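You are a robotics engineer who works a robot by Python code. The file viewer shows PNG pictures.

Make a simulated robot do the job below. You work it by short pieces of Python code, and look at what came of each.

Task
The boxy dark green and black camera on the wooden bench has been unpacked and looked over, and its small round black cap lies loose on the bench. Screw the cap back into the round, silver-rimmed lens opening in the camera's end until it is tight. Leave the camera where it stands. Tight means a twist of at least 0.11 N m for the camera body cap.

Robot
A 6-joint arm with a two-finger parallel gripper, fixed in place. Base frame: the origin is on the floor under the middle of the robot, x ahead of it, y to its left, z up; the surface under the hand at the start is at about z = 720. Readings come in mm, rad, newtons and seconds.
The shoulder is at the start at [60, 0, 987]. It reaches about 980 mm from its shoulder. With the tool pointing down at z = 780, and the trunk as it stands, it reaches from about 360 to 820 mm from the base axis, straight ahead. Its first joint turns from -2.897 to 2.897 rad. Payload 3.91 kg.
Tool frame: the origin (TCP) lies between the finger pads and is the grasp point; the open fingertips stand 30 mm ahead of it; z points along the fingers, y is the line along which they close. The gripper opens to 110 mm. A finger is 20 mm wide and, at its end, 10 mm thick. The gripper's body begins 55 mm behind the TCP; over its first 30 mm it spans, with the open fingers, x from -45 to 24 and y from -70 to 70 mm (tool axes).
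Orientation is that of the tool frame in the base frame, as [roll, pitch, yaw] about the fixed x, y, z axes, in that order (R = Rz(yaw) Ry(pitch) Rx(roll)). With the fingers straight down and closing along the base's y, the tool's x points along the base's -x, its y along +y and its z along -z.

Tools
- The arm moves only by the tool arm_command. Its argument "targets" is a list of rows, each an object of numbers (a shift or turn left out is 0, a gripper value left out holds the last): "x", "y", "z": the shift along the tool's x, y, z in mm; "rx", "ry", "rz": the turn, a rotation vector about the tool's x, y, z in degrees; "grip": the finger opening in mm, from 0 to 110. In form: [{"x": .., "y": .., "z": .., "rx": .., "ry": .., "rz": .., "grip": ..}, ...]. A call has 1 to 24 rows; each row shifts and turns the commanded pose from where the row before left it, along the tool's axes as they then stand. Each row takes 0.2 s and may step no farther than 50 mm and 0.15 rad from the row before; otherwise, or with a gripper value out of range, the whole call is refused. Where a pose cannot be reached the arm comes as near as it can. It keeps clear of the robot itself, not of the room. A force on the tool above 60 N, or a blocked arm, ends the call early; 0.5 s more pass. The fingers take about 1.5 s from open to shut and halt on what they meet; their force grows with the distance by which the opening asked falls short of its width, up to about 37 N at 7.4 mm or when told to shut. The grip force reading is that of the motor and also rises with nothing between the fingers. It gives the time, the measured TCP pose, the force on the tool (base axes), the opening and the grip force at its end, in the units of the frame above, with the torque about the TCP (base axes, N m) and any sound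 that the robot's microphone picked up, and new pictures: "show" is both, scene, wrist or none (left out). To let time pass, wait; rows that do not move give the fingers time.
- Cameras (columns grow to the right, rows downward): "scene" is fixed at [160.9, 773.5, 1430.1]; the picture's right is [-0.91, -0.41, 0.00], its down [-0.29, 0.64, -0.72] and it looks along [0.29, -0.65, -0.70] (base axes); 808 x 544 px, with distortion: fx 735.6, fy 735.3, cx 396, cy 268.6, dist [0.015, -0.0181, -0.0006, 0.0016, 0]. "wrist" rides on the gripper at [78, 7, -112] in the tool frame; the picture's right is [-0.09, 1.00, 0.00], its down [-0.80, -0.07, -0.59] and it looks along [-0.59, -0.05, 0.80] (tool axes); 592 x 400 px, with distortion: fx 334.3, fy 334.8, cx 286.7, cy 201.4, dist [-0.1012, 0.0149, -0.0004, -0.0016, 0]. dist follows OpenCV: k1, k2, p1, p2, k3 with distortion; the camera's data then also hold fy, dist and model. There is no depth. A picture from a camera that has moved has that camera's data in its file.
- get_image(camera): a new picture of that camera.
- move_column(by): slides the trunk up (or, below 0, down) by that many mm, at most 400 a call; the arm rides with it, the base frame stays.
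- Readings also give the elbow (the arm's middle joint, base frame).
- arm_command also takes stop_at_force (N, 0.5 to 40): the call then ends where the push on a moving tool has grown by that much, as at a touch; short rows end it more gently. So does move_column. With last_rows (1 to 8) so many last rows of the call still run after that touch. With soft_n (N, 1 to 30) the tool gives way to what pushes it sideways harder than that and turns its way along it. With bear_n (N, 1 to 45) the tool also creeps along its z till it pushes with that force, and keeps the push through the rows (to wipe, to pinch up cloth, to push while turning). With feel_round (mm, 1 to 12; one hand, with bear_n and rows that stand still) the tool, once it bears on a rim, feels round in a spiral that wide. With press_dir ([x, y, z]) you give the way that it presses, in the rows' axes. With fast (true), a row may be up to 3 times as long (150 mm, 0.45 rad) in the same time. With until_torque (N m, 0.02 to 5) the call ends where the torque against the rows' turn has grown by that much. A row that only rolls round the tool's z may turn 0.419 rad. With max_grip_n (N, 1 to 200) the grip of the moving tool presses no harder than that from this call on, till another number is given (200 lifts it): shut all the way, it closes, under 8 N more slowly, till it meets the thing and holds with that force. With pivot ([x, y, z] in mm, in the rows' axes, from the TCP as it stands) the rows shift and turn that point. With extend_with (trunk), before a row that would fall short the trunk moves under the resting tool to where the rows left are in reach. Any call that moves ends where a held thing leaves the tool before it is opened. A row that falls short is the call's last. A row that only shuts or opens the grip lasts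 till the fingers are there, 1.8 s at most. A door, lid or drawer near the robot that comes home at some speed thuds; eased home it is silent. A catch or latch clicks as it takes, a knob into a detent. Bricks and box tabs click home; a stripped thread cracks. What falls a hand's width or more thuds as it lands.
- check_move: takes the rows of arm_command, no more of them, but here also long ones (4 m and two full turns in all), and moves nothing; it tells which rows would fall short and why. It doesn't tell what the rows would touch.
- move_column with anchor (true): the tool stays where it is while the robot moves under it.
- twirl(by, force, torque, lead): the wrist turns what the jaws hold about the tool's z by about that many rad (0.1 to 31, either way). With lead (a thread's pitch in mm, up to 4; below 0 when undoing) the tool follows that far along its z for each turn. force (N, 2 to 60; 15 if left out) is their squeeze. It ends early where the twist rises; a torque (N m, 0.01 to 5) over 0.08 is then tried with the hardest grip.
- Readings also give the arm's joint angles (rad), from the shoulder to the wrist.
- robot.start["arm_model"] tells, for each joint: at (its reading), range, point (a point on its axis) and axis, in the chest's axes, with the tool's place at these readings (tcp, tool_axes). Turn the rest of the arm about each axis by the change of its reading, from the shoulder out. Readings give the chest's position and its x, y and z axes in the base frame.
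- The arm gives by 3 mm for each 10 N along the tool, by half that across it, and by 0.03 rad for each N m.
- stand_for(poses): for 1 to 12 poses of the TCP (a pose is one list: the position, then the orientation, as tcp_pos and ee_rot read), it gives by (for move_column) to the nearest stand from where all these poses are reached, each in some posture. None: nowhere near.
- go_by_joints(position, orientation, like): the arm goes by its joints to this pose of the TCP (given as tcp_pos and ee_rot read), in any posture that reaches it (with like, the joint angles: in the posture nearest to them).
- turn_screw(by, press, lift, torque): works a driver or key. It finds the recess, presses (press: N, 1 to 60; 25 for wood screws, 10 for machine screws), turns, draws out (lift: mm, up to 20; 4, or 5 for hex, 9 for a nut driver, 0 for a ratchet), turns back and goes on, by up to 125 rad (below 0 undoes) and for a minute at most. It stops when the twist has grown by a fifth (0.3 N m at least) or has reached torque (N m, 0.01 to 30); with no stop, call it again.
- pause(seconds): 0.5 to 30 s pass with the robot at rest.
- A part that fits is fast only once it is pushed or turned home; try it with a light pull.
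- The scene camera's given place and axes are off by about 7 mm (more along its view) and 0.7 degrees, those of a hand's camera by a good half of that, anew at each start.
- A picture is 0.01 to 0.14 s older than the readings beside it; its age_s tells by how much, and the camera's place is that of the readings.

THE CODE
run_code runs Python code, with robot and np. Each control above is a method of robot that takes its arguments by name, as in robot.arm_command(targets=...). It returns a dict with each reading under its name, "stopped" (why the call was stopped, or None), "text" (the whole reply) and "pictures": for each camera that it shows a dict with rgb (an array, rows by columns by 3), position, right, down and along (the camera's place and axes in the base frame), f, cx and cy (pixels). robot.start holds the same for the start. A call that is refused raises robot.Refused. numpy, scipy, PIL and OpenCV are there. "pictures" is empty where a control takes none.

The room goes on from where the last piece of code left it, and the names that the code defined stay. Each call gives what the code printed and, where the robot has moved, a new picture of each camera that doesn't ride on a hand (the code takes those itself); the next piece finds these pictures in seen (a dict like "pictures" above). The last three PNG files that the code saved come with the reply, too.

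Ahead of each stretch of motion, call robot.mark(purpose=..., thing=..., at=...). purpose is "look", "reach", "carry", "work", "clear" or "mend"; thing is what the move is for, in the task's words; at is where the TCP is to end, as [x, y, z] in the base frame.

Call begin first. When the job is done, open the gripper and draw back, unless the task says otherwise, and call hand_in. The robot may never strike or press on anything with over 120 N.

Request:
begin()

```text
The code runs in /workdir/runs/start0.
time: 0.0
tcp_pos: [512.8, 281.1, 957.1]
ee_rot: [-3.141, -0.001, -3.141]
wrist_force: [0.6, -0.2, 0.6]
wrist_torque: [0.0, 0.02, 0.01]
width: 110.5
gripper_force: 0.1
joint angles: [-0.553, 0.436, 0.0, 1.714, 0.0, 0.991, 0.553]
elbow: [233.3, 107.0, 1334.7]
trunk travel left (down, up): [-412.0, 198.0]
chest position: [0.2, 2.0, 987.2]
chest axes: [[1.0, 0.0004, -0.0001], [-0.0004, 1.0, -0.0001], [0.0001, 0.0001, 1.0]]
at 0 s; pictures: scene
```

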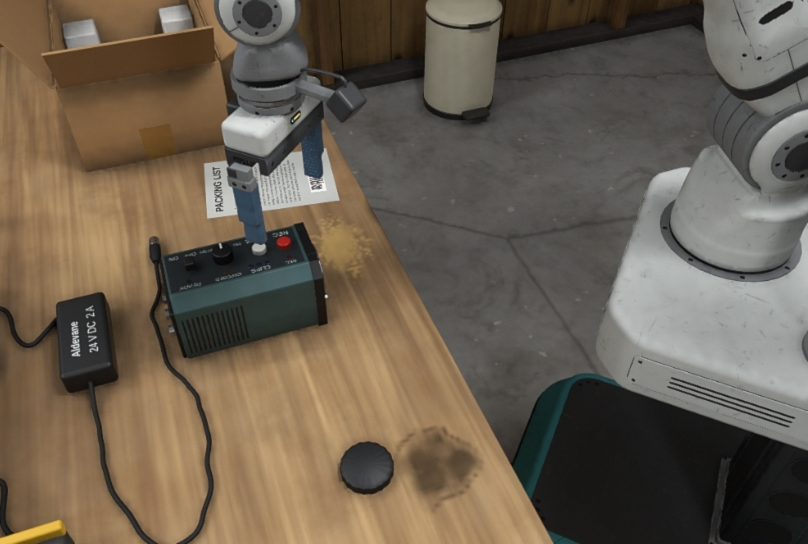

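```python
import numpy as np, cv2
from PIL import Image
print({k:(v if k!='pictures' else list(v)) for k,v in robot.start.items()})
s=robot.get_image(camera='scene'); w=robot.get_image(camera='wrist')
print(s.keys())
for d in (s,w):
    for k,p in d['pictures'].items(): print(k,{a:b for a,b in p.items() if a!='rgb'})
S0=s['pictures']['scene']; W0=w['pictures']['wrist']
Image.fromarray(S0['rgb']).resize((1616,1088),Image.LANCZOS).save('s0.png')
Image.fromarray(W0['rgb']).resize((1184,800),Image.LANCZOS).save('w0.png')
```

```text
{'stopped': None, 'text': 'time: 0.0\ntcp_pos: [512.8, 281.1, 957.1]\nee_rot: [-3.141, -0.001, -3.141]\nwrist_force: [0.6, -0.2, 0.6]\nwrist_torque: [0.0, 0.02, 0.01]\nwidth: 110.5\ngripper_force: 0.1\njoint angles: [-0.553, 0.436, 0.0, 1.714, 0.0, 0.991, 0.553]\nelbow: [233.3, 107.0, 1334.7]\ntrunk travel left (down, up): [-412.0, 198.0]\nchest position: [0.2, 2.0, 987.2]\nchest axes: [[1.0, 0.0004, -0.0001], [-0.0004, 1.0, -0.0001], [0.0001, 0.0001, 1.0]]', 'time': 0.0, 'tcp_pos': [512.8, 281.1, 957.1], 'ee_rot': [-3.141, -0.001, -3.141], 'wrist_force': [0.6, -0.2, 0.6], 'wrist_torque': [0.0, 0.02, 0.01], 'width': 110.5, 'gripper_force': 0.1, 'joint angles': [-0.553, 0.436, 0.0, 1.714, 0.0, 0.991, 0.553], 'elbow': [233.3, 107.0, 1334.7], 'trunk travel left (down, up)': [-412.0, 198.0], 'chest position': [0.2, 2.0, 987.2], 'chest axes': [[1.0, 0.0004, -0.0001], [-0.0004, 1.0, -0.0001], [0.0001, 0.0001, 1.0]], 'pictures': ['scene', 'wrist'], 'arm_model': {'at': [-0.55327, 0.43616, 0.0, 1.71339, 0.00017, 0.99205, 0.55275], 'range': [[-2.86234, 2.86234], [-1.46608, 2.05949], [0.0, 0.0], [0.03491, 2.56563], [-2.86234, 2.86234], [-2.00713, 2.00713], [-3.00197, 3.00197]], 'point': [[59.9, 0.0, -159.8], [59.9, -0.1, 0.2], [103.0, 26.6, 108.9], [232.8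, 106.7, 346.8], [334.7, 169.7, 313.7], [513.9, 280.4, 176.1], [513.9, 280.4, 106.1]], 'axis': [[0.0001, 0.0001, -1.0], [-0.5255, 0.8508, 0.0], [0.0, 0.0, 0.0], [-0.5255, 0.8508, 0.0], [0.7123, 0.44, -0.5469], [-0.5254, 0.8508, 0.0001], [0.0, 0.0002, -1.0]], 'slides': [False, False, False, False, False, False, False], 'tcp': [513.9, 280.4, -28.9], 'tool_axes': [[-1.0, -0.0005, 0.0], [-0.0005, 1.0, 0.0002], [0.0, 0.0002, -1.0]]}}
dict_keys(['stopped', 'text', 'taken', 'pictures'])
scene {'position': array([ 160.9,  773.5, 1430.1]), 'right': array([-0.9116, -0.4111,  0.    ]), 'down': array([-0.2865,  0.6352, -0.7172]), 'along': array([ 0.2949, -0.6538, -0.6968]), 'f': 735.6, 'cx': 396.0, 'cy': 268.6, 'fy': 735.3, 'dist': array([ 0.015 , -0.0181, -0.0006,  0.0016,  0.    ]), 'model': 'radial', 'age_s': 0.099}
wrist {'position': array([ 436.2,  287.8, 1070.6]), 'right': array([0.087 , 0.9962, 0.0012]), 'down': array([ 0.8015, -0.0708,  0.5939]), 'along': array([ 0.5917, -0.0507, -0.8045]), 'f': 334.3, 'cx': 286.7, 'cy': 201.4, 'fy': 334.8, 'dist': array([-0.1012,  0.0149, -0.0004, -0.0016,  0.    ]), 'model': 'radial', 'age_s': 0.091}
at 0 s; pictures: s0.png, w0.png
```

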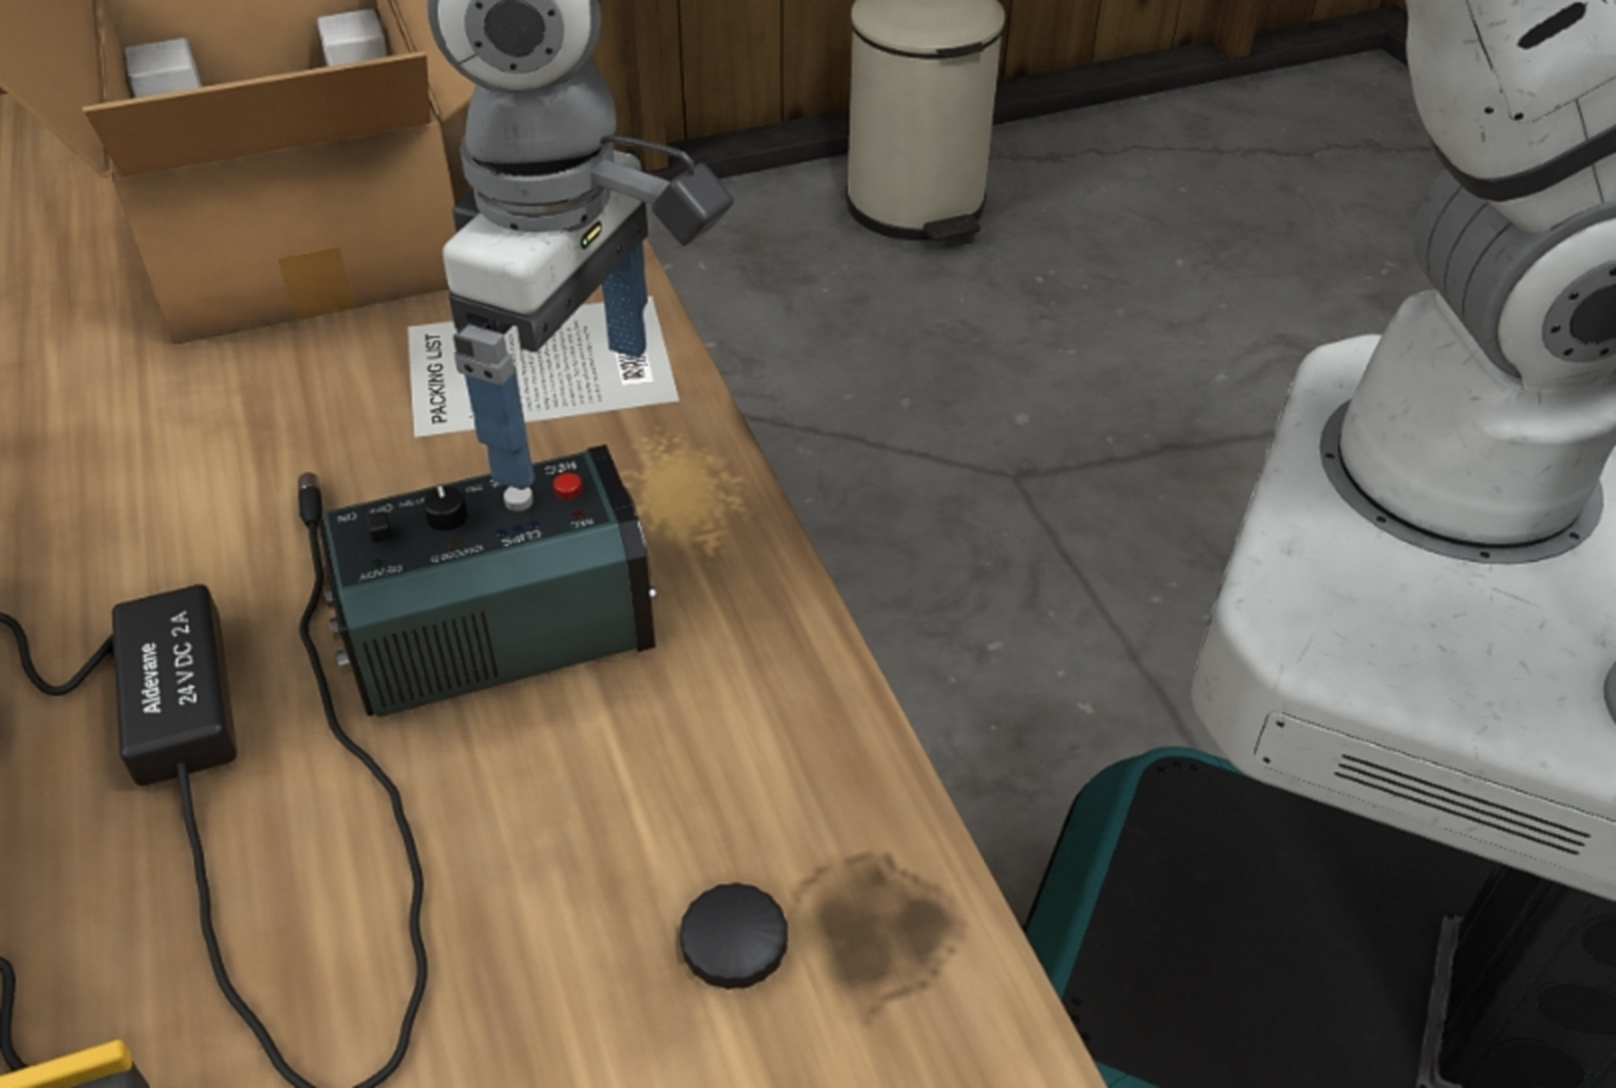

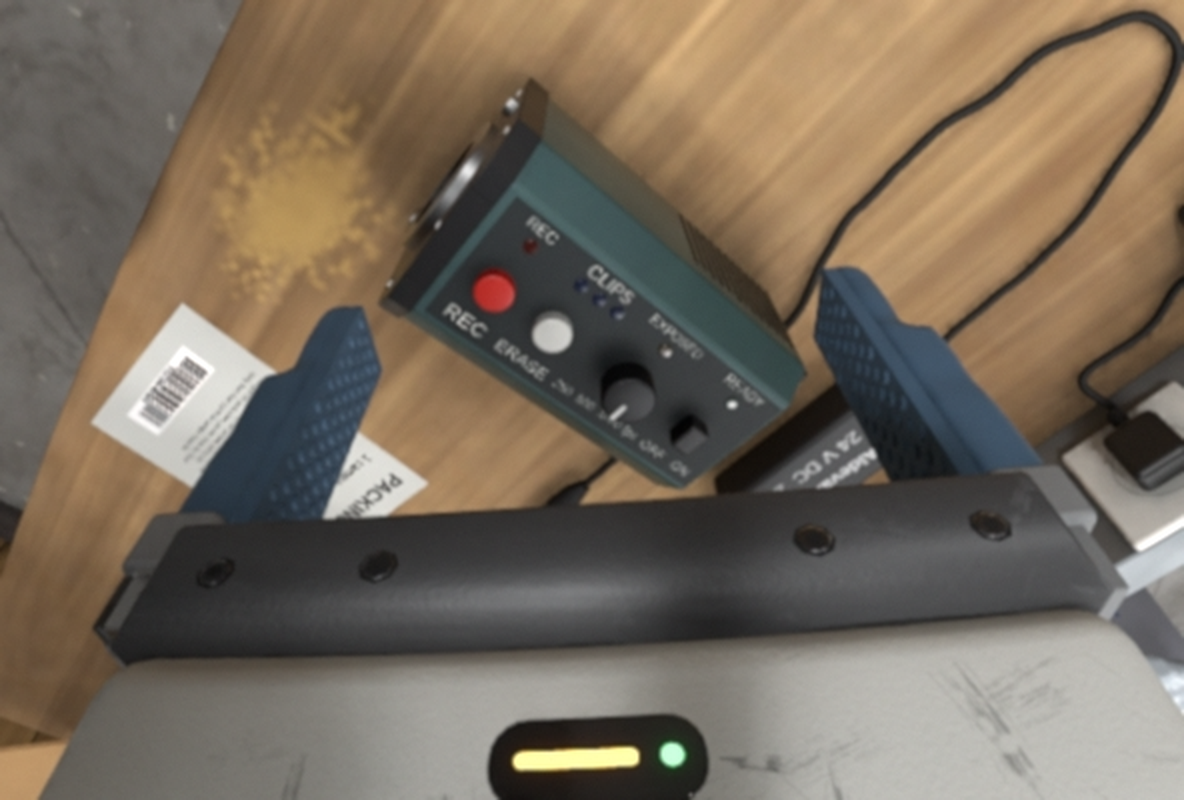

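```python
def K(p): return np.array([[p['f'],0,p['cx']],[0,p['fy'],p['cy']],[0,0,1.]])
def Rc(p): return np.array([p['right'],p['down'],p['along']]).T
def ray(p,uv):
    n=cv2.undistortPoints(np.array([[uv]],float),K(p),np.array(p['dist'],float))[0,0]
    d=Rc(p)@np.array([n[0],n[1],1]); return d/np.linalg.norm(d)
def onz(p,uv,z):
    d=ray(p,uv); o=np.array(p['position']); return o+d*(z-o[2])/d[2]
def proj(p,X):
    X=np.atleast_2d(np.array(X,float)); c=(X-p['position'])@Rc(p)
    return cv2.projectPoints(c,np.zeros(3),np.zeros(3),K(p),np.array(p['dist'],float))[0][:,0]
def tri(obs):
    A=np.zeros((3,3));b=np.zeros(3)
    for p,uv in obs:
        d=ray(p,uv);M=np.eye(3)-np.outer(d,d);A+=M;b+=M@p['position']
    X=np.linalg.solve(A,b)
    return X,[np.round(proj(p,X)[0]-uv,1) for p,uv in obs]
def crop(p,box,sc,name,gamma=1.0,grid=True):
    im=p['rgb'][box[1]:box[3],box[0]:box[2]].astype(float)/255
    im=(255*im**gamma).astype(np.uint8)
    im=cv2.resize(im,None,fx=sc,fy=sc,interpolation=cv2.INTER_CUBIC)
    if grid:
        for u in range((box[0]//10+1)*10,box[2],10):
            x=int((u-box[0]+.5)*sc); cv2.line(im,(x,0),(x,8),(255,255,0),1)
            if u%20==0: cv2.putText(im,str(u),(x-12,22),0,0.4,(255,255,0),1)
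        for v in range((box[1]//10+1)*10,box[3],10):
            y=int((v-box[1]+.5)*sc); cv2.line(im,(0,y),(8,y),(255,255,0),1)
            if v%20==0: cv2.putText(im,str(v),(10,y+4),0,0.4,(255,255,0),1)
    Image.fromarray(im).save(name); return im
np.set_printoptions(precision=3,suppress=True)
crop(S0,(150,200,350,370),6,'a.png',0.7)
crop(W0,(170,25,420,255),5,'b.png',0.7)
crop(S0,(325,430,410,510),10,'c.png',0.6)
print('red',tri([(S0,(283.5,241.5)),(W0,(246.3,145.5))]))
print('white',tri([(S0,(258.5,247.5)),(W0,(275.5,166))]))
print('paper',tri([(S0,(339,200.5)),(W0,(91,151.5))]))
print('paper',tri([(S0,(207.5,218)),(W0,(213.5,241.5))]))
print('paper',tri([(S0,(326,148)),(W0,(46,211.5))]))
print('cap',onz(S0,(366.5,466),735))
print('edge',onz(S0,(550,544),720),onz(S0,(375,215),720))
```

```text
red (array([540.134, 250.463, 859.401]), [array([-0.4, -0.2]), array([-0.2, -0.6])])
white (array([561.547, 268.971, 856.536]), [array([0.6, 0.4]), array([0.2, 1.1])])
paper (array([559.718,  89.05 , 795.342]), [array([-3. , -0.4]), array([-2.9, -3.5])])
paper (array([715.254, 172.386, 770.003]), [array([1.7, 1.9]), array([-0.1,  2.9])])
paper (array([562.762, 101.093, 888.55 ]), [array([-0.7, -0.4]), array([-0.4, -1.2])])
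cap [359.957 408.612 735.   ]
edge [159.196 403.959 720.   ] [537.488  15.11  720.   ]
at 0 s; pictures: a.png, b.png, c.png
```

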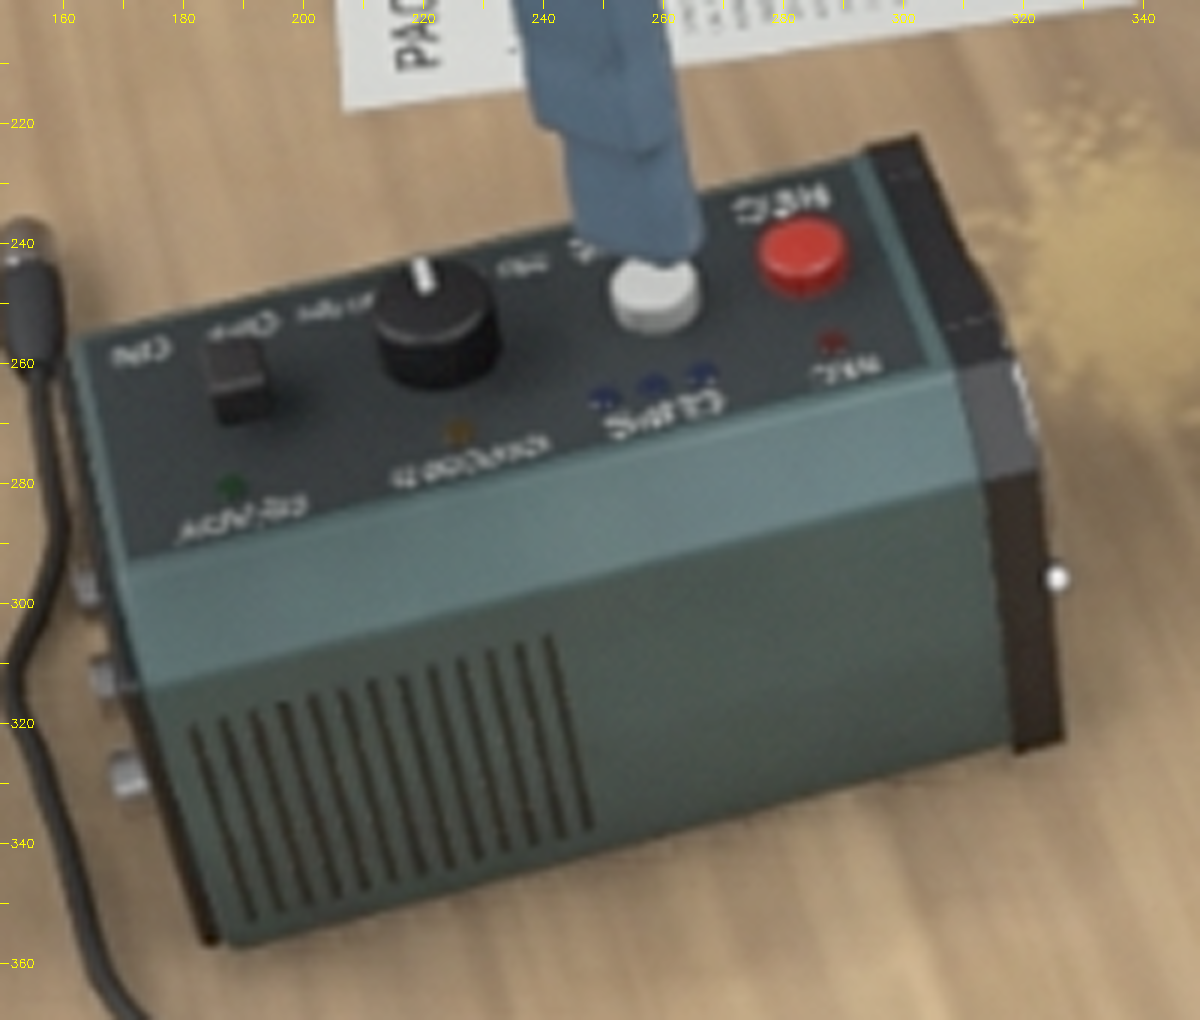

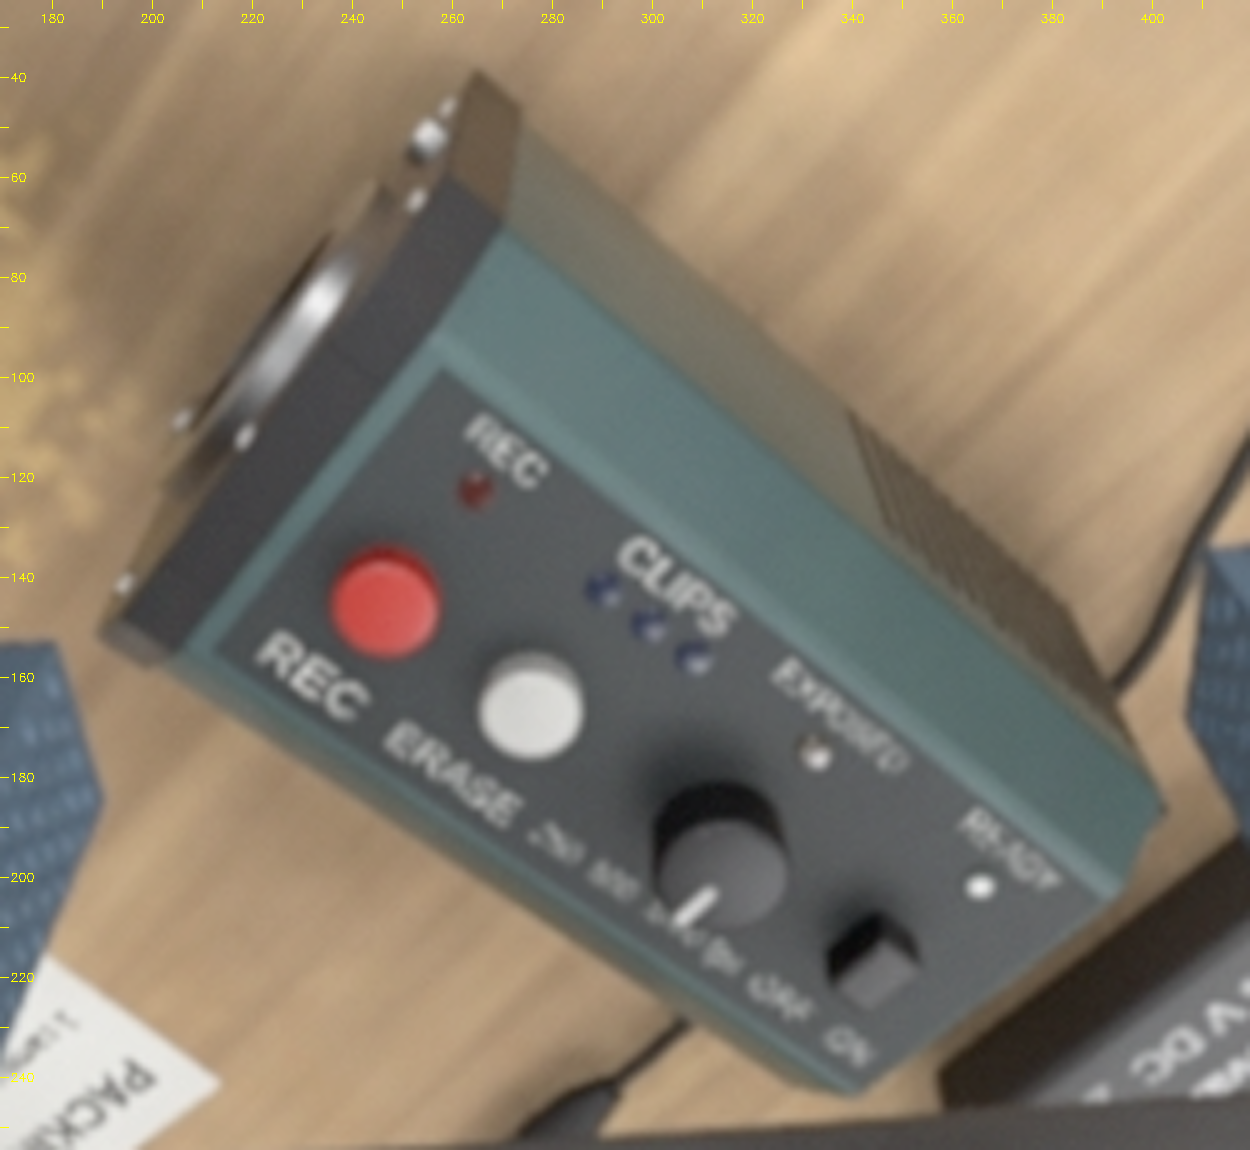

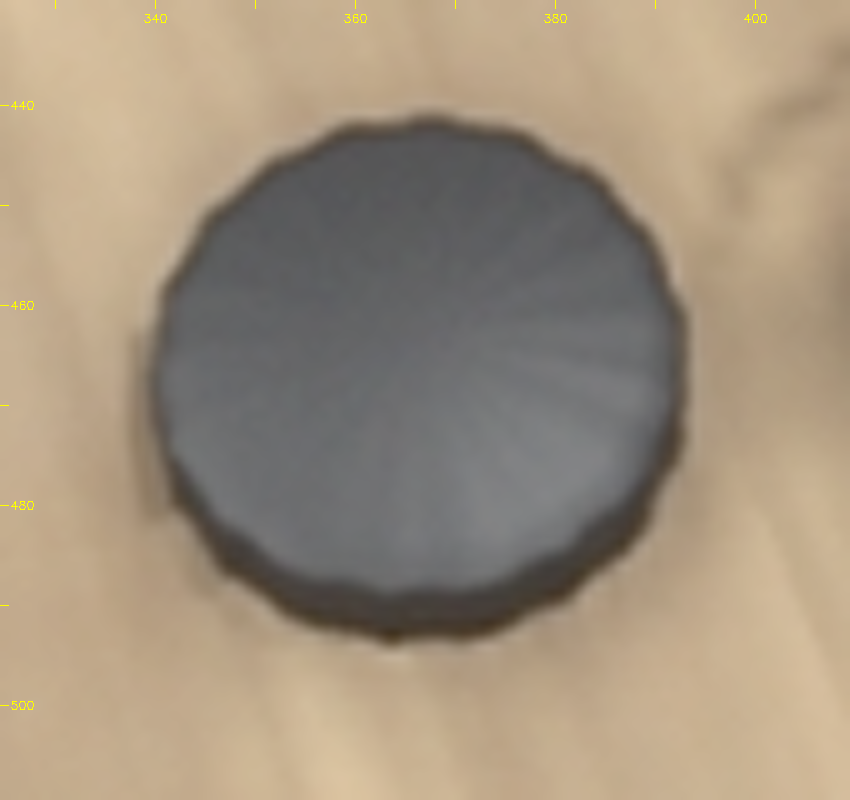

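```python
for uv in [(204,163),(326,148),(339,200.5),(207.5,218)]: print('S',uv,onz(S0,uv,720))
for uv in [(91,151.5),(213.5,241.5),(46,211.5)]: print('W',uv,onz(W0,uv,720), proj(W0,onz(W0,uv,720)))
def ortho(p,z,x0,x1,y0,y1,res=1.0):
    xs=np.arange(x1,x0,-res); ys=np.arange(y1,y0,-res)
    X,Y=np.meshgrid(xs,ys,indexing='ij')
    P=np.stack([X.ravel(),Y.ravel(),np.full(X.size,z)],1)
    c=(P-p['position'])@Rc(p); n=c[:,:2]/c[:,2:]
    r2=(n**2).sum(1);k1,k2,p1,p2,k3=p['dist']
    f=1+k1*r2+k2*r2**2
    xd=n[:,0]*f+2*p1*n[:,0]*n[:,1]+p2*(r2+2*n[:,0]**2); yd=n[:,1]*f+p1*(r2+2*n[:,1]**2)+2*p2*n[:,0]*n[:,1]
    u=(xd*p['f']+p['cx']);v=(yd*p['fy']+p['cy']); u[c[:,2]<=0]=-1
    return cv2.remap(p['rgb'],u.reshape(X.shape).astype('f4'),v.reshape(X.shape).astype('f4'),cv2.INTER_CUBIC)
a=ortho(S0,720,100,1000,-200,650);b=ortho(W0,720,100,1000,-200,650)
Image.fromarray(np.hstack([a,b])).save('a.png')
```

```text
S (204, 163) [847.158  11.093 720.   ]
S (326, 148) [ 686.372 -107.698  720.   ]
S (339, 200.5) [602.562   6.662 720.   ]
S (207.5, 218) [762.165 124.136 720.   ]
W (91, 151.5) [598.534  36.206 720.   ] [[ 90.988 151.52 ]]
W (213.5, 241.5) [756.154 154.622 720.   ] [[213.492 241.53 ]]
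W (46, 211.5) [682.058 -72.31  720.   ] [[ 45.982 211.538]]
at 0 s; pictures: a.png
```

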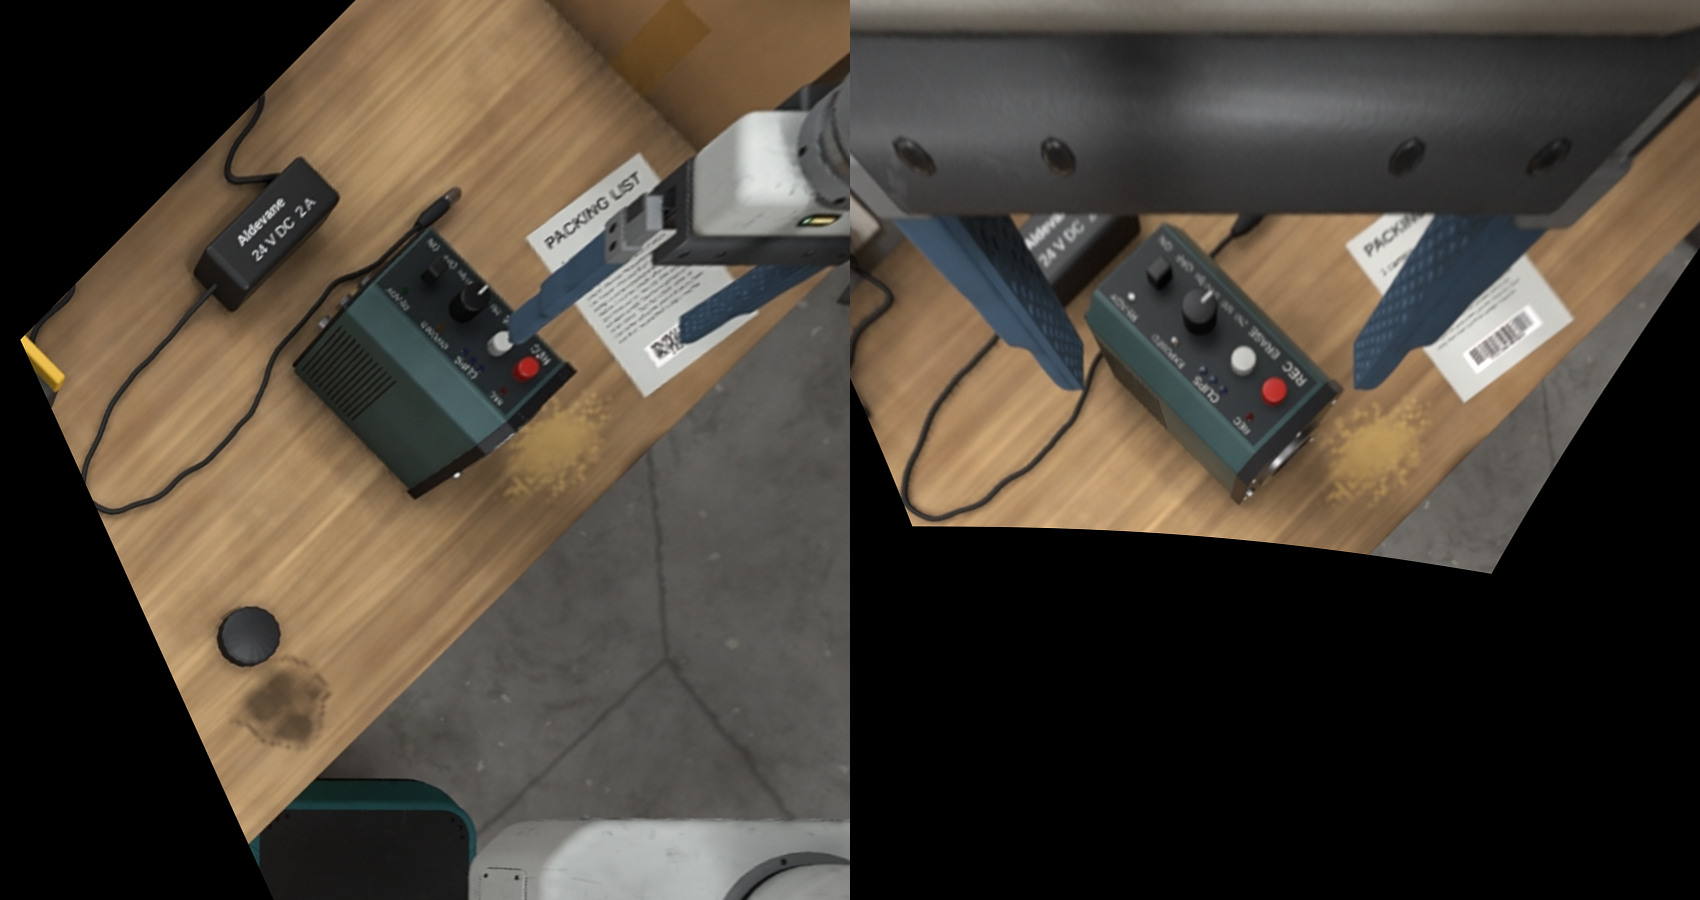

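```python
from scipy.spatial.transform import Rotation as Rot
def pose(r): return np.array(r['tcp_pos'],float), Rot.from_euler('xyz',r['ee_rot']).as_matrix()
P0,R0=pose(robot.start)
tips=np.array([[x,y,30] for y in(-65.25,-55.25,55.25,65.25) for x in(-10,10)])
print(np.c_[tips,proj(S0,P0+tips@R0.T),proj(W0,P0+tips@R0.T)])
body=np.array([[x,y,z] for z in(-55,-85) for y in(-70,70) for x in(-45,24)]+[[78,7,-112],[0,0,-135],[0,0,-205]])
print(np.c_[body,proj(S0,P0+body@R0.T)])
crop(S0,(200,0,380,260),5,'a.png',0.7)
crop(W0,(40,120,240,340),5,'b.png',0.7)
crop(W0,(380,110,580,330),5,'c.png',0.7)
```

```text
[[-10.    -65.25   30.    305.916 181.619 162.037 180.634]
 [ 10.    -65.25   30.    321.703 186.139 149.76  145.973]
 [-10.    -55.25   30.    301.491 186.659 180.644 179.101]
 [ 10.    -55.25   30.    317.373 191.253 169.541 144.067]
 [-10.     55.25   30.    247.422 248.227 398.473 162.525]
 [ 10.     55.25   30.    264.427 253.763 402.783 125.162]
 [-10.     65.25   30.    242.006 254.393 418.219 161.148]
 [ 10.     65.25   30.    259.12  260.027 423.905 123.778]]
[[ -45.     -70.     -55.     272.076  106.27 ]
 [  24.     -70.     -55.     330.006  121.106]
 [ -45.      70.     -55.     193.759  180.288]
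 [  24.      70.     -55.     257.265  199.437]
 [ -45.     -70.     -85.     268.599   80.758]
 [  24.     -70.     -85.     328.094   95.318]
 [ -45.      70.     -85.     187.324  153.63 ]
 [  24.      70.     -85.     252.704  172.573]
 [  78.       7.    -112.     339.123  123.657]
 [   0.       0.    -135.     264.122   78.012]
 [   0.       0.    -205.     253.482    2.266]]
at 0 s; pictures: a.png, b.png, c.png
```

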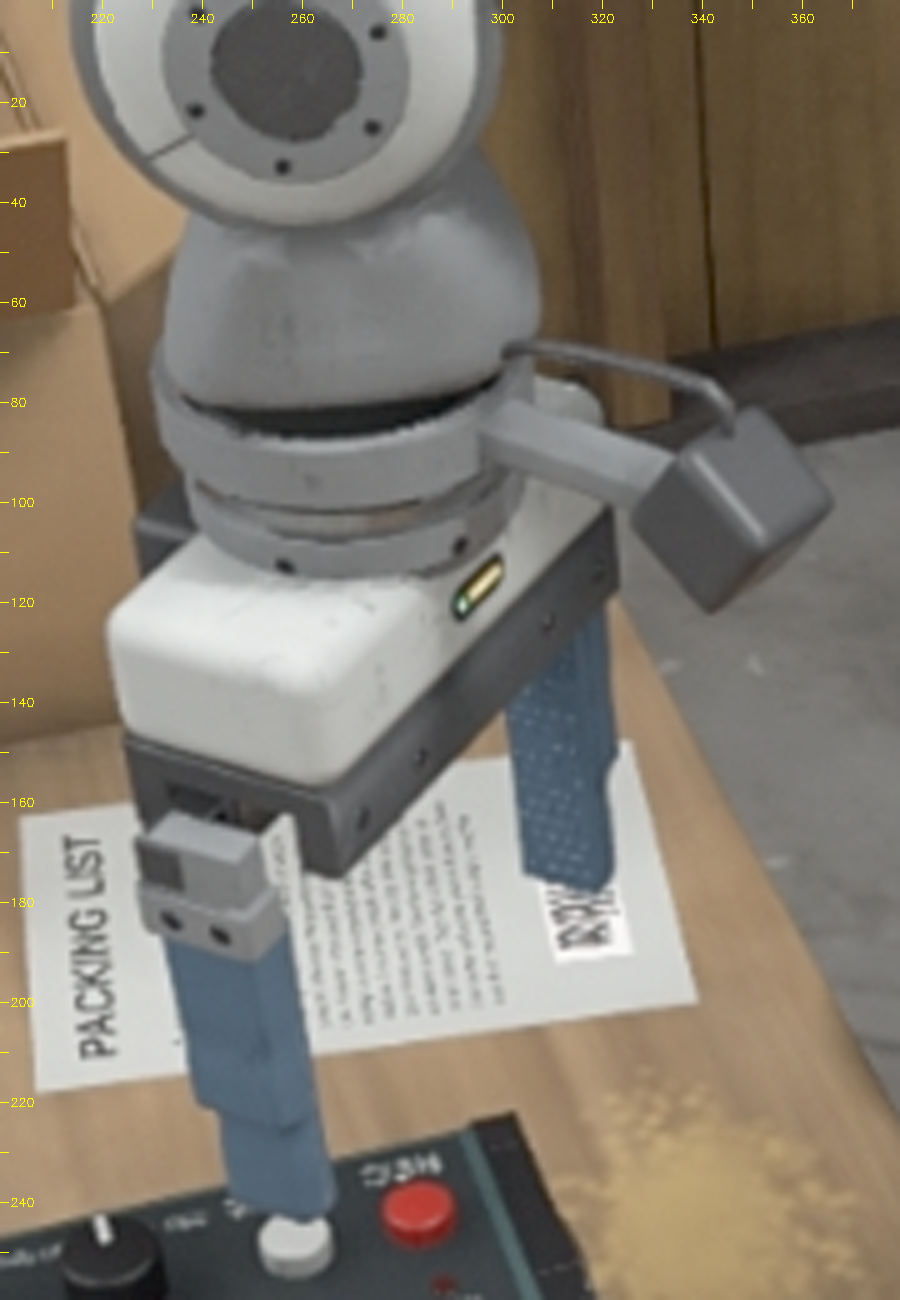

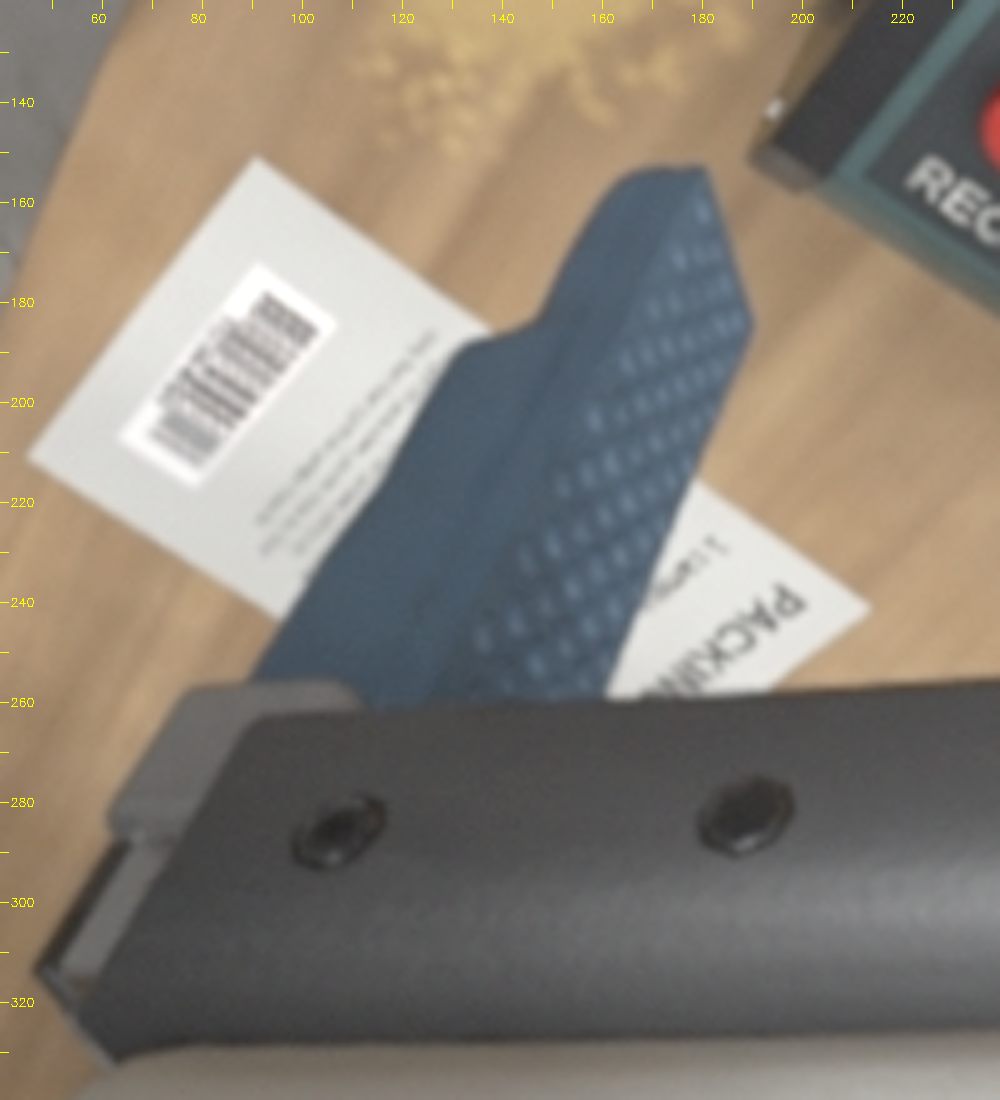

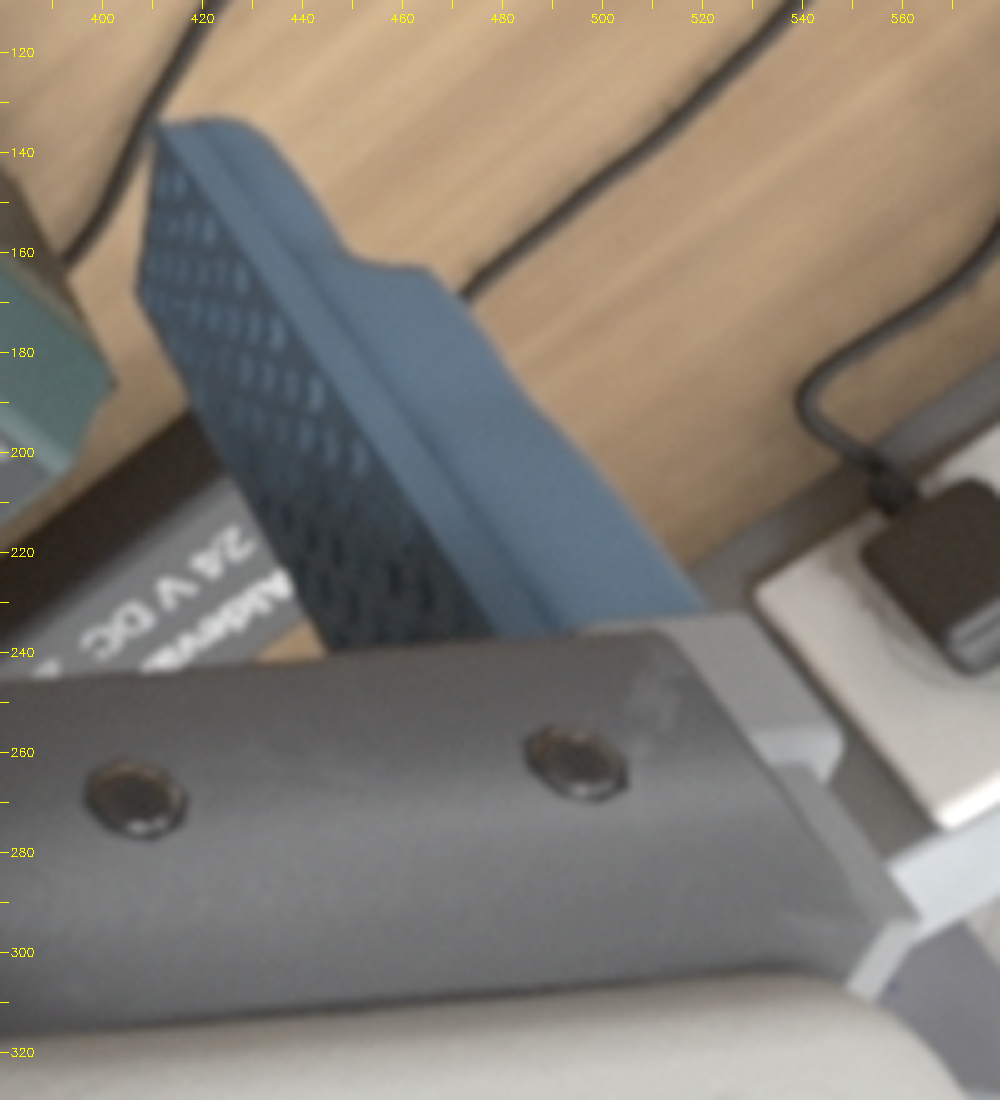

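```python
from scipy.optimize import least_squares
AM=robot.start['arm_model']; CH=np.array(robot.start['chest position'])
def fk(q,dz=0,full=False):
    R=np.eye(3);t=np.zeros(3);pts=[]
    for i in range(7):
        a=np.array(AM['axis'][i]);p=np.array(AM['point'][i])
        pts.append(R@p+t+CH+[0,0,dz])
        if np.linalg.norm(a)<.5: continue
        Ri=Rot.from_rotvec(a/np.linalg.norm(a)*(q[i]-AM['at'][i])).as_matrix()
        t=t+R@(p-Ri@p);R=R@Ri
    P=R@np.array(AM['tcp'])+t+CH+[0,0,dz]; Rt=R@np.array(AM['tool_axes']).T
    return (P,Rt,np.array(pts)) if full else (P,Rt)
idx=[0,1,3,4,5,6]
def ik(P,R,q0,dz=0):
    def f(x):
        q=np.zeros(7);q[idx]=x;p,r=fk(q,dz)
        return np.r_[p-P,200*Rot.from_matrix(R.T@r).as_rotvec()]
    s=least_squares(f,np.array(q0)[idx]);q=np.zeros(7);q[idx]=s.x
    return q,np.linalg.norm(s.fun)
def Rlevel(h,roll=0,pitch=0):
    h=np.radians(h);z=np.array([np.cos(h),np.sin(h),0]);x=np.array([0,0,1.]);y=np.cross(z,x)
    return np.array([x,y,z]).T@Rot.from_euler('y',-pitch,degrees=True).as_matrix()@Rot.from_euler('z',roll,degrees=True).as_matrix()
def Rdown(yaw): return Rot.from_euler('z',yaw,degrees=True).as_matrix()@np.diag([-1.,1,-1])
def eul(R): return Rot.from_matrix(R).as_euler('xyz').tolist()
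L=np.array([520,220,778.]);RL=Rlevel(42)
for dz in(-100,0,100,190):
  for back in(35,110):
    P=L-back*RL[:,2]
    for q0 in([-.2,.6,0,2.2,0.5,-1.3,3],[-.2,.6,0,2.2,2.6,1.3,0],[-.2,.6,0,2.2,-2.6,1.3,0]):
        q,e=ik(P,RL,q0,dz);print(dz,back,q,round(e,2),fk(q,dz,True)[2][3])
for yaw in(0,30,55,90):
    print(yaw,ik(np.array([360,420,757.]),Rdown(yaw),AM['at']))
print(robot.stand_for(poses=[list(L-b*RL[:,2])+eul(Rlevel(42,r)) for b in(35,110) for r in(-45,0,45)]+[[360,420,757]+eul(Rdown(0))]))
```

```text
-100 35 [-0.201  0.766  0.     2.524 -0.537 -1.698  3.066] 0.0 [ 358.423   62.737 1149.539]
-100 35 [-0.201  0.766  0.     2.524  2.605  1.698 -0.075] 0.0 [ 358.439   62.718 1149.524]
-100 35 [-0.201  0.766  0.     2.524 -3.678  1.698 -0.075] 0.0 [ 358.439   62.718 1149.524]
-100 110 [-0.032  0.798  0.     2.681 -0.73  -1.826  2.919] 0.0 [ 372.604   11.905 1139.681]
-100 110 [-0.032  0.798  0.     2.681  2.412  1.826 -0.223] 0.0 [ 372.62    11.879 1139.663]
-100 110 [-0.032  0.798  0.     2.681 -3.871  1.826 -0.223] 0.0 [ 372.62    11.879 1139.663]
0 35 [-0.201  1.086  0.     2.385 -0.556 -1.854  2.97 ] 0.0 [ 424.141   76.137 1140.285]
0 35 [-0.201  1.086  0.     2.385  2.585  1.854 -0.172] 0.0 [ 424.152   76.114 1140.269]
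0 35 [-0.201  1.086  0.     2.385 -3.698  1.854 -0.172] 0.0 [ 424.152   76.114 1140.269]
0 110 [-0.032  1.15   0.     2.522 -0.774 -1.968  2.78 ] 0.0 [ 440.411   14.073 1116.296]
0 110 [-0.032  1.15   0.     2.522  2.367  1.968 -0.362] 0.0 [ 440.418   14.043 1116.278]
0 110 [-0.032  1.15   0.     2.522 -3.916  1.968 -0.362] 0.0 [ 440.418   14.043 1116.278]
100 35 [-0.201  1.364  0.     2.185 -0.57  -1.919  2.926] 0.0 [ 451.243   81.661 1132.724]
100 35 [-0.201  1.364  0.     2.185  2.572  1.919 -0.216] 0.0 [ 451.249   81.636 1132.709]
100 35 [-0.201  1.364  0.     2.185 -3.712  1.919 -0.216] 0.0 [ 451.249   81.636 1132.709]
100 110 [-0.032  1.43   0.     2.304 -0.794 -2.012  2.732] 0.0 [ 461.207   14.734 1105.993]
100 110 [-0.032  1.43   0.     2.304  2.347  2.012 -0.41 ] 0.0 [ 461.208   14.703 1105.978]
100 110 [-0.032  1.43   0.     2.304 -3.936  2.012 -0.41 ] 0.0 [ 461.208   14.703 1105.978]
190 35 [-0.201  1.588  0.     1.961 -0.57  -1.919  2.926] 0.0 [ 451.312   81.674 1132.702]
190 35 [-0.201  1.588  0.     1.961  2.571  1.919 -0.216] 0.0 [ 451.316   81.648 1132.688]
190 35 [-0.201  1.588  0.     1.961 -3.712  1.919 -0.216] 0.0 [ 451.316   81.648 1132.688]
190 110 [-0.032  1.648  0.     2.07  -0.789 -2.     2.745] 0.0 [ 455.75    14.555 1108.855]
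190 110 [-0.032  1.648  0.     2.07   2.353  2.    -0.397] 0.0 [ 455.748   14.524 1108.84 ]
190 110 [-0.032  1.648  0.     2.07  -3.93   2.    -0.397] 0.0 [ 455.748   14.524 1108.84 ]
0 (array([-0.948,  0.726,  0.   ,  1.882,  0.   ,  0.533,  0.949]), np.float64(2.1483033221999788e-13))
30 (array([-0.948,  0.726,  0.   ,  1.882,  0.   ,  0.533,  0.425]), np.float64(5.143146417438844e-13))
55 (array([-0.949,  0.726,  0.   ,  1.882,  0.   ,  0.533, -0.011]), np.float64(2.6236350670862324e-13))
90 (array([-0.948,  0.726,  0.   ,  1.882,  0.   ,  0.533, -0.622]), np.float64(4.765482933135285e-13))
solution.py:74: UserWarning: Gimbal lock detected. Setting third angle to zero since it is not possible to uniquely determine all angles.
{'stopped': None, 'text': 'by: 0.0', 'by': 0.0, 'pictures': {}}
at 0 s; pictures: scene
```

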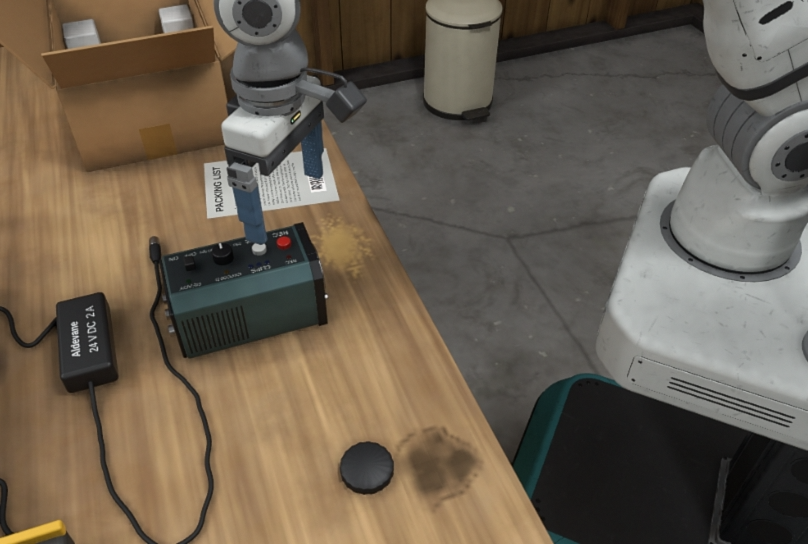

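```python
from scipy.spatial.transform import Slerp
import warnings; warnings.filterwarnings('ignore')
VIEWS=[dict(P=P0,R=R0,w=W0,s=S0,q=robot.start['joint angles'],width=110.5)]
CUR=dict(P=P0.copy(),R=R0.copy())
def rows_from(poses,grips=None,start=None):
    P,R=(CUR['P'],CUR['R']) if start is None else start
    rows=[]
    for i,(p,r) in enumerate(poses):
        d=R.T@(p-P); v=np.degrees(Rot.from_matrix(R.T@r).as_rotvec())
        row=dict(x=d[0],y=d[1],z=d[2],rx=v[0],ry=v[1],rz=v[2])
        if grips is not None: row['grip']=grips[i]
        rows.append({k:float(x) for k,x in row.items()});P,R=p,r
    return rows
def line(P1,R1,n,start=None):
    P,R=(CUR['P'],CUR['R']) if start is None else start
    sl=Slerp([0,1],Rot.from_matrix([R,R1]))
    return [(P+(np.array(P1)-P)*t,sl(t).as_matrix()) for t in np.linspace(0,1,n+1)[1:]]
def keep(r):
    global LAST; LAST=r
    P,R=pose(r)
    w=robot.get_image(camera='wrist')['pictures']['wrist']; s=robot.get_image(camera='scene')['pictures']['scene']
    VIEWS.append(dict(P=P,R=R,w=w,s=s,q=r['joint angles'],width=r['width'],cmd=(CUR['P'].copy(),CUR['R'].copy()),r=r))
def go(poses,grips=None,**kw):
    r=robot.arm_command(targets=rows_from(poses,grips),**kw)
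    CUR['P'],CUR['R']=poses[-1][0].copy(),poses[-1][1].copy()
    P,R=pose(r)
    print(r['text']); print('err',P-CUR['P'],np.degrees(Rot.from_matrix(R@CUR['R'].T).as_rotvec()))
    if r['stopped']: CUR['P'],CUR['R']=P,R
    keep(r); return r
def show(i=-1,name='w.png',g=0.8): crop(VIEWS[i]['w'],(0,0,592,400),2,name,g,False)
robot.mark(purpose='reach',thing='small round black cap',at=[358,425,757])
path=line([358,425,850],Rdown(-90),12)
print(robot.check_move(targets=rows_from(path))['text'])
g=np.linspace(110,86,13)[1:]
go(path[:6],g[:6]); show(-1,'a.png')
go(path[6:],g[6:]); show(-1,'b.png')
```

```text
every row is in reach
time: 2.0
tcp_pos: [437.0, 353.1, 906.1]
ee_rot: [3.141, -0.005, 2.355]
wrist_force: [-0.1, -0.3, 0.1]
wrist_torque: [0.03, 0.01, -0.04]
width: 97.0
gripper_force: 0.0
joint angles: [-0.752, 0.468, 0.0, 1.826, 0.007, 0.848, 1.536]
elbow: [214.3, 146.5, 1327.9]
joints allow a turn about the tool's z of: [1.396, -4.538]
trunk travel left (down, up): [-412.0, 198.0]
chest position: [0.3, 1.8, 987.2]
chest axes: [[1.0, 0.0003, -0.0003], [-0.0003, 1.0, 0.0001], [0.0003, -0.0001, 1.0]]
err [1.6  0.05 2.55] [ 0.232  0.143 -0.086]
time: 3.8
tcp_pos: [358.6, 424.6, 850.1]
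ee_rot: [3.14, 0.0, 1.573]
wrist_force: [-0.1, -0.1, 0.4]
wrist_torque: [-0.04, 0.02, 0.01]
width: 86.2
gripper_force: 0.0
joint angles: [-0.956, 0.559, 0.0, 1.854, 0.0, 0.728, 2.525]
elbow: [199.9, 198.4, 1307.3]
joints allow a turn about the tool's z of: [0.349, -5.411]
trunk travel left (down, up): [-412.0, 198.0]
chest position: [0.1, 2.0, 987.2]
chest axes: [[1.0, 0.0003, 0.0], [-0.0003, 1.0, -0.0001], [0.0, 0.0001, 1.0]]
err [ 0.6 -0.4  0.1] [ 0.    -0.091  0.126]
at 4 s; pictures: scene, a.png, b.png
```

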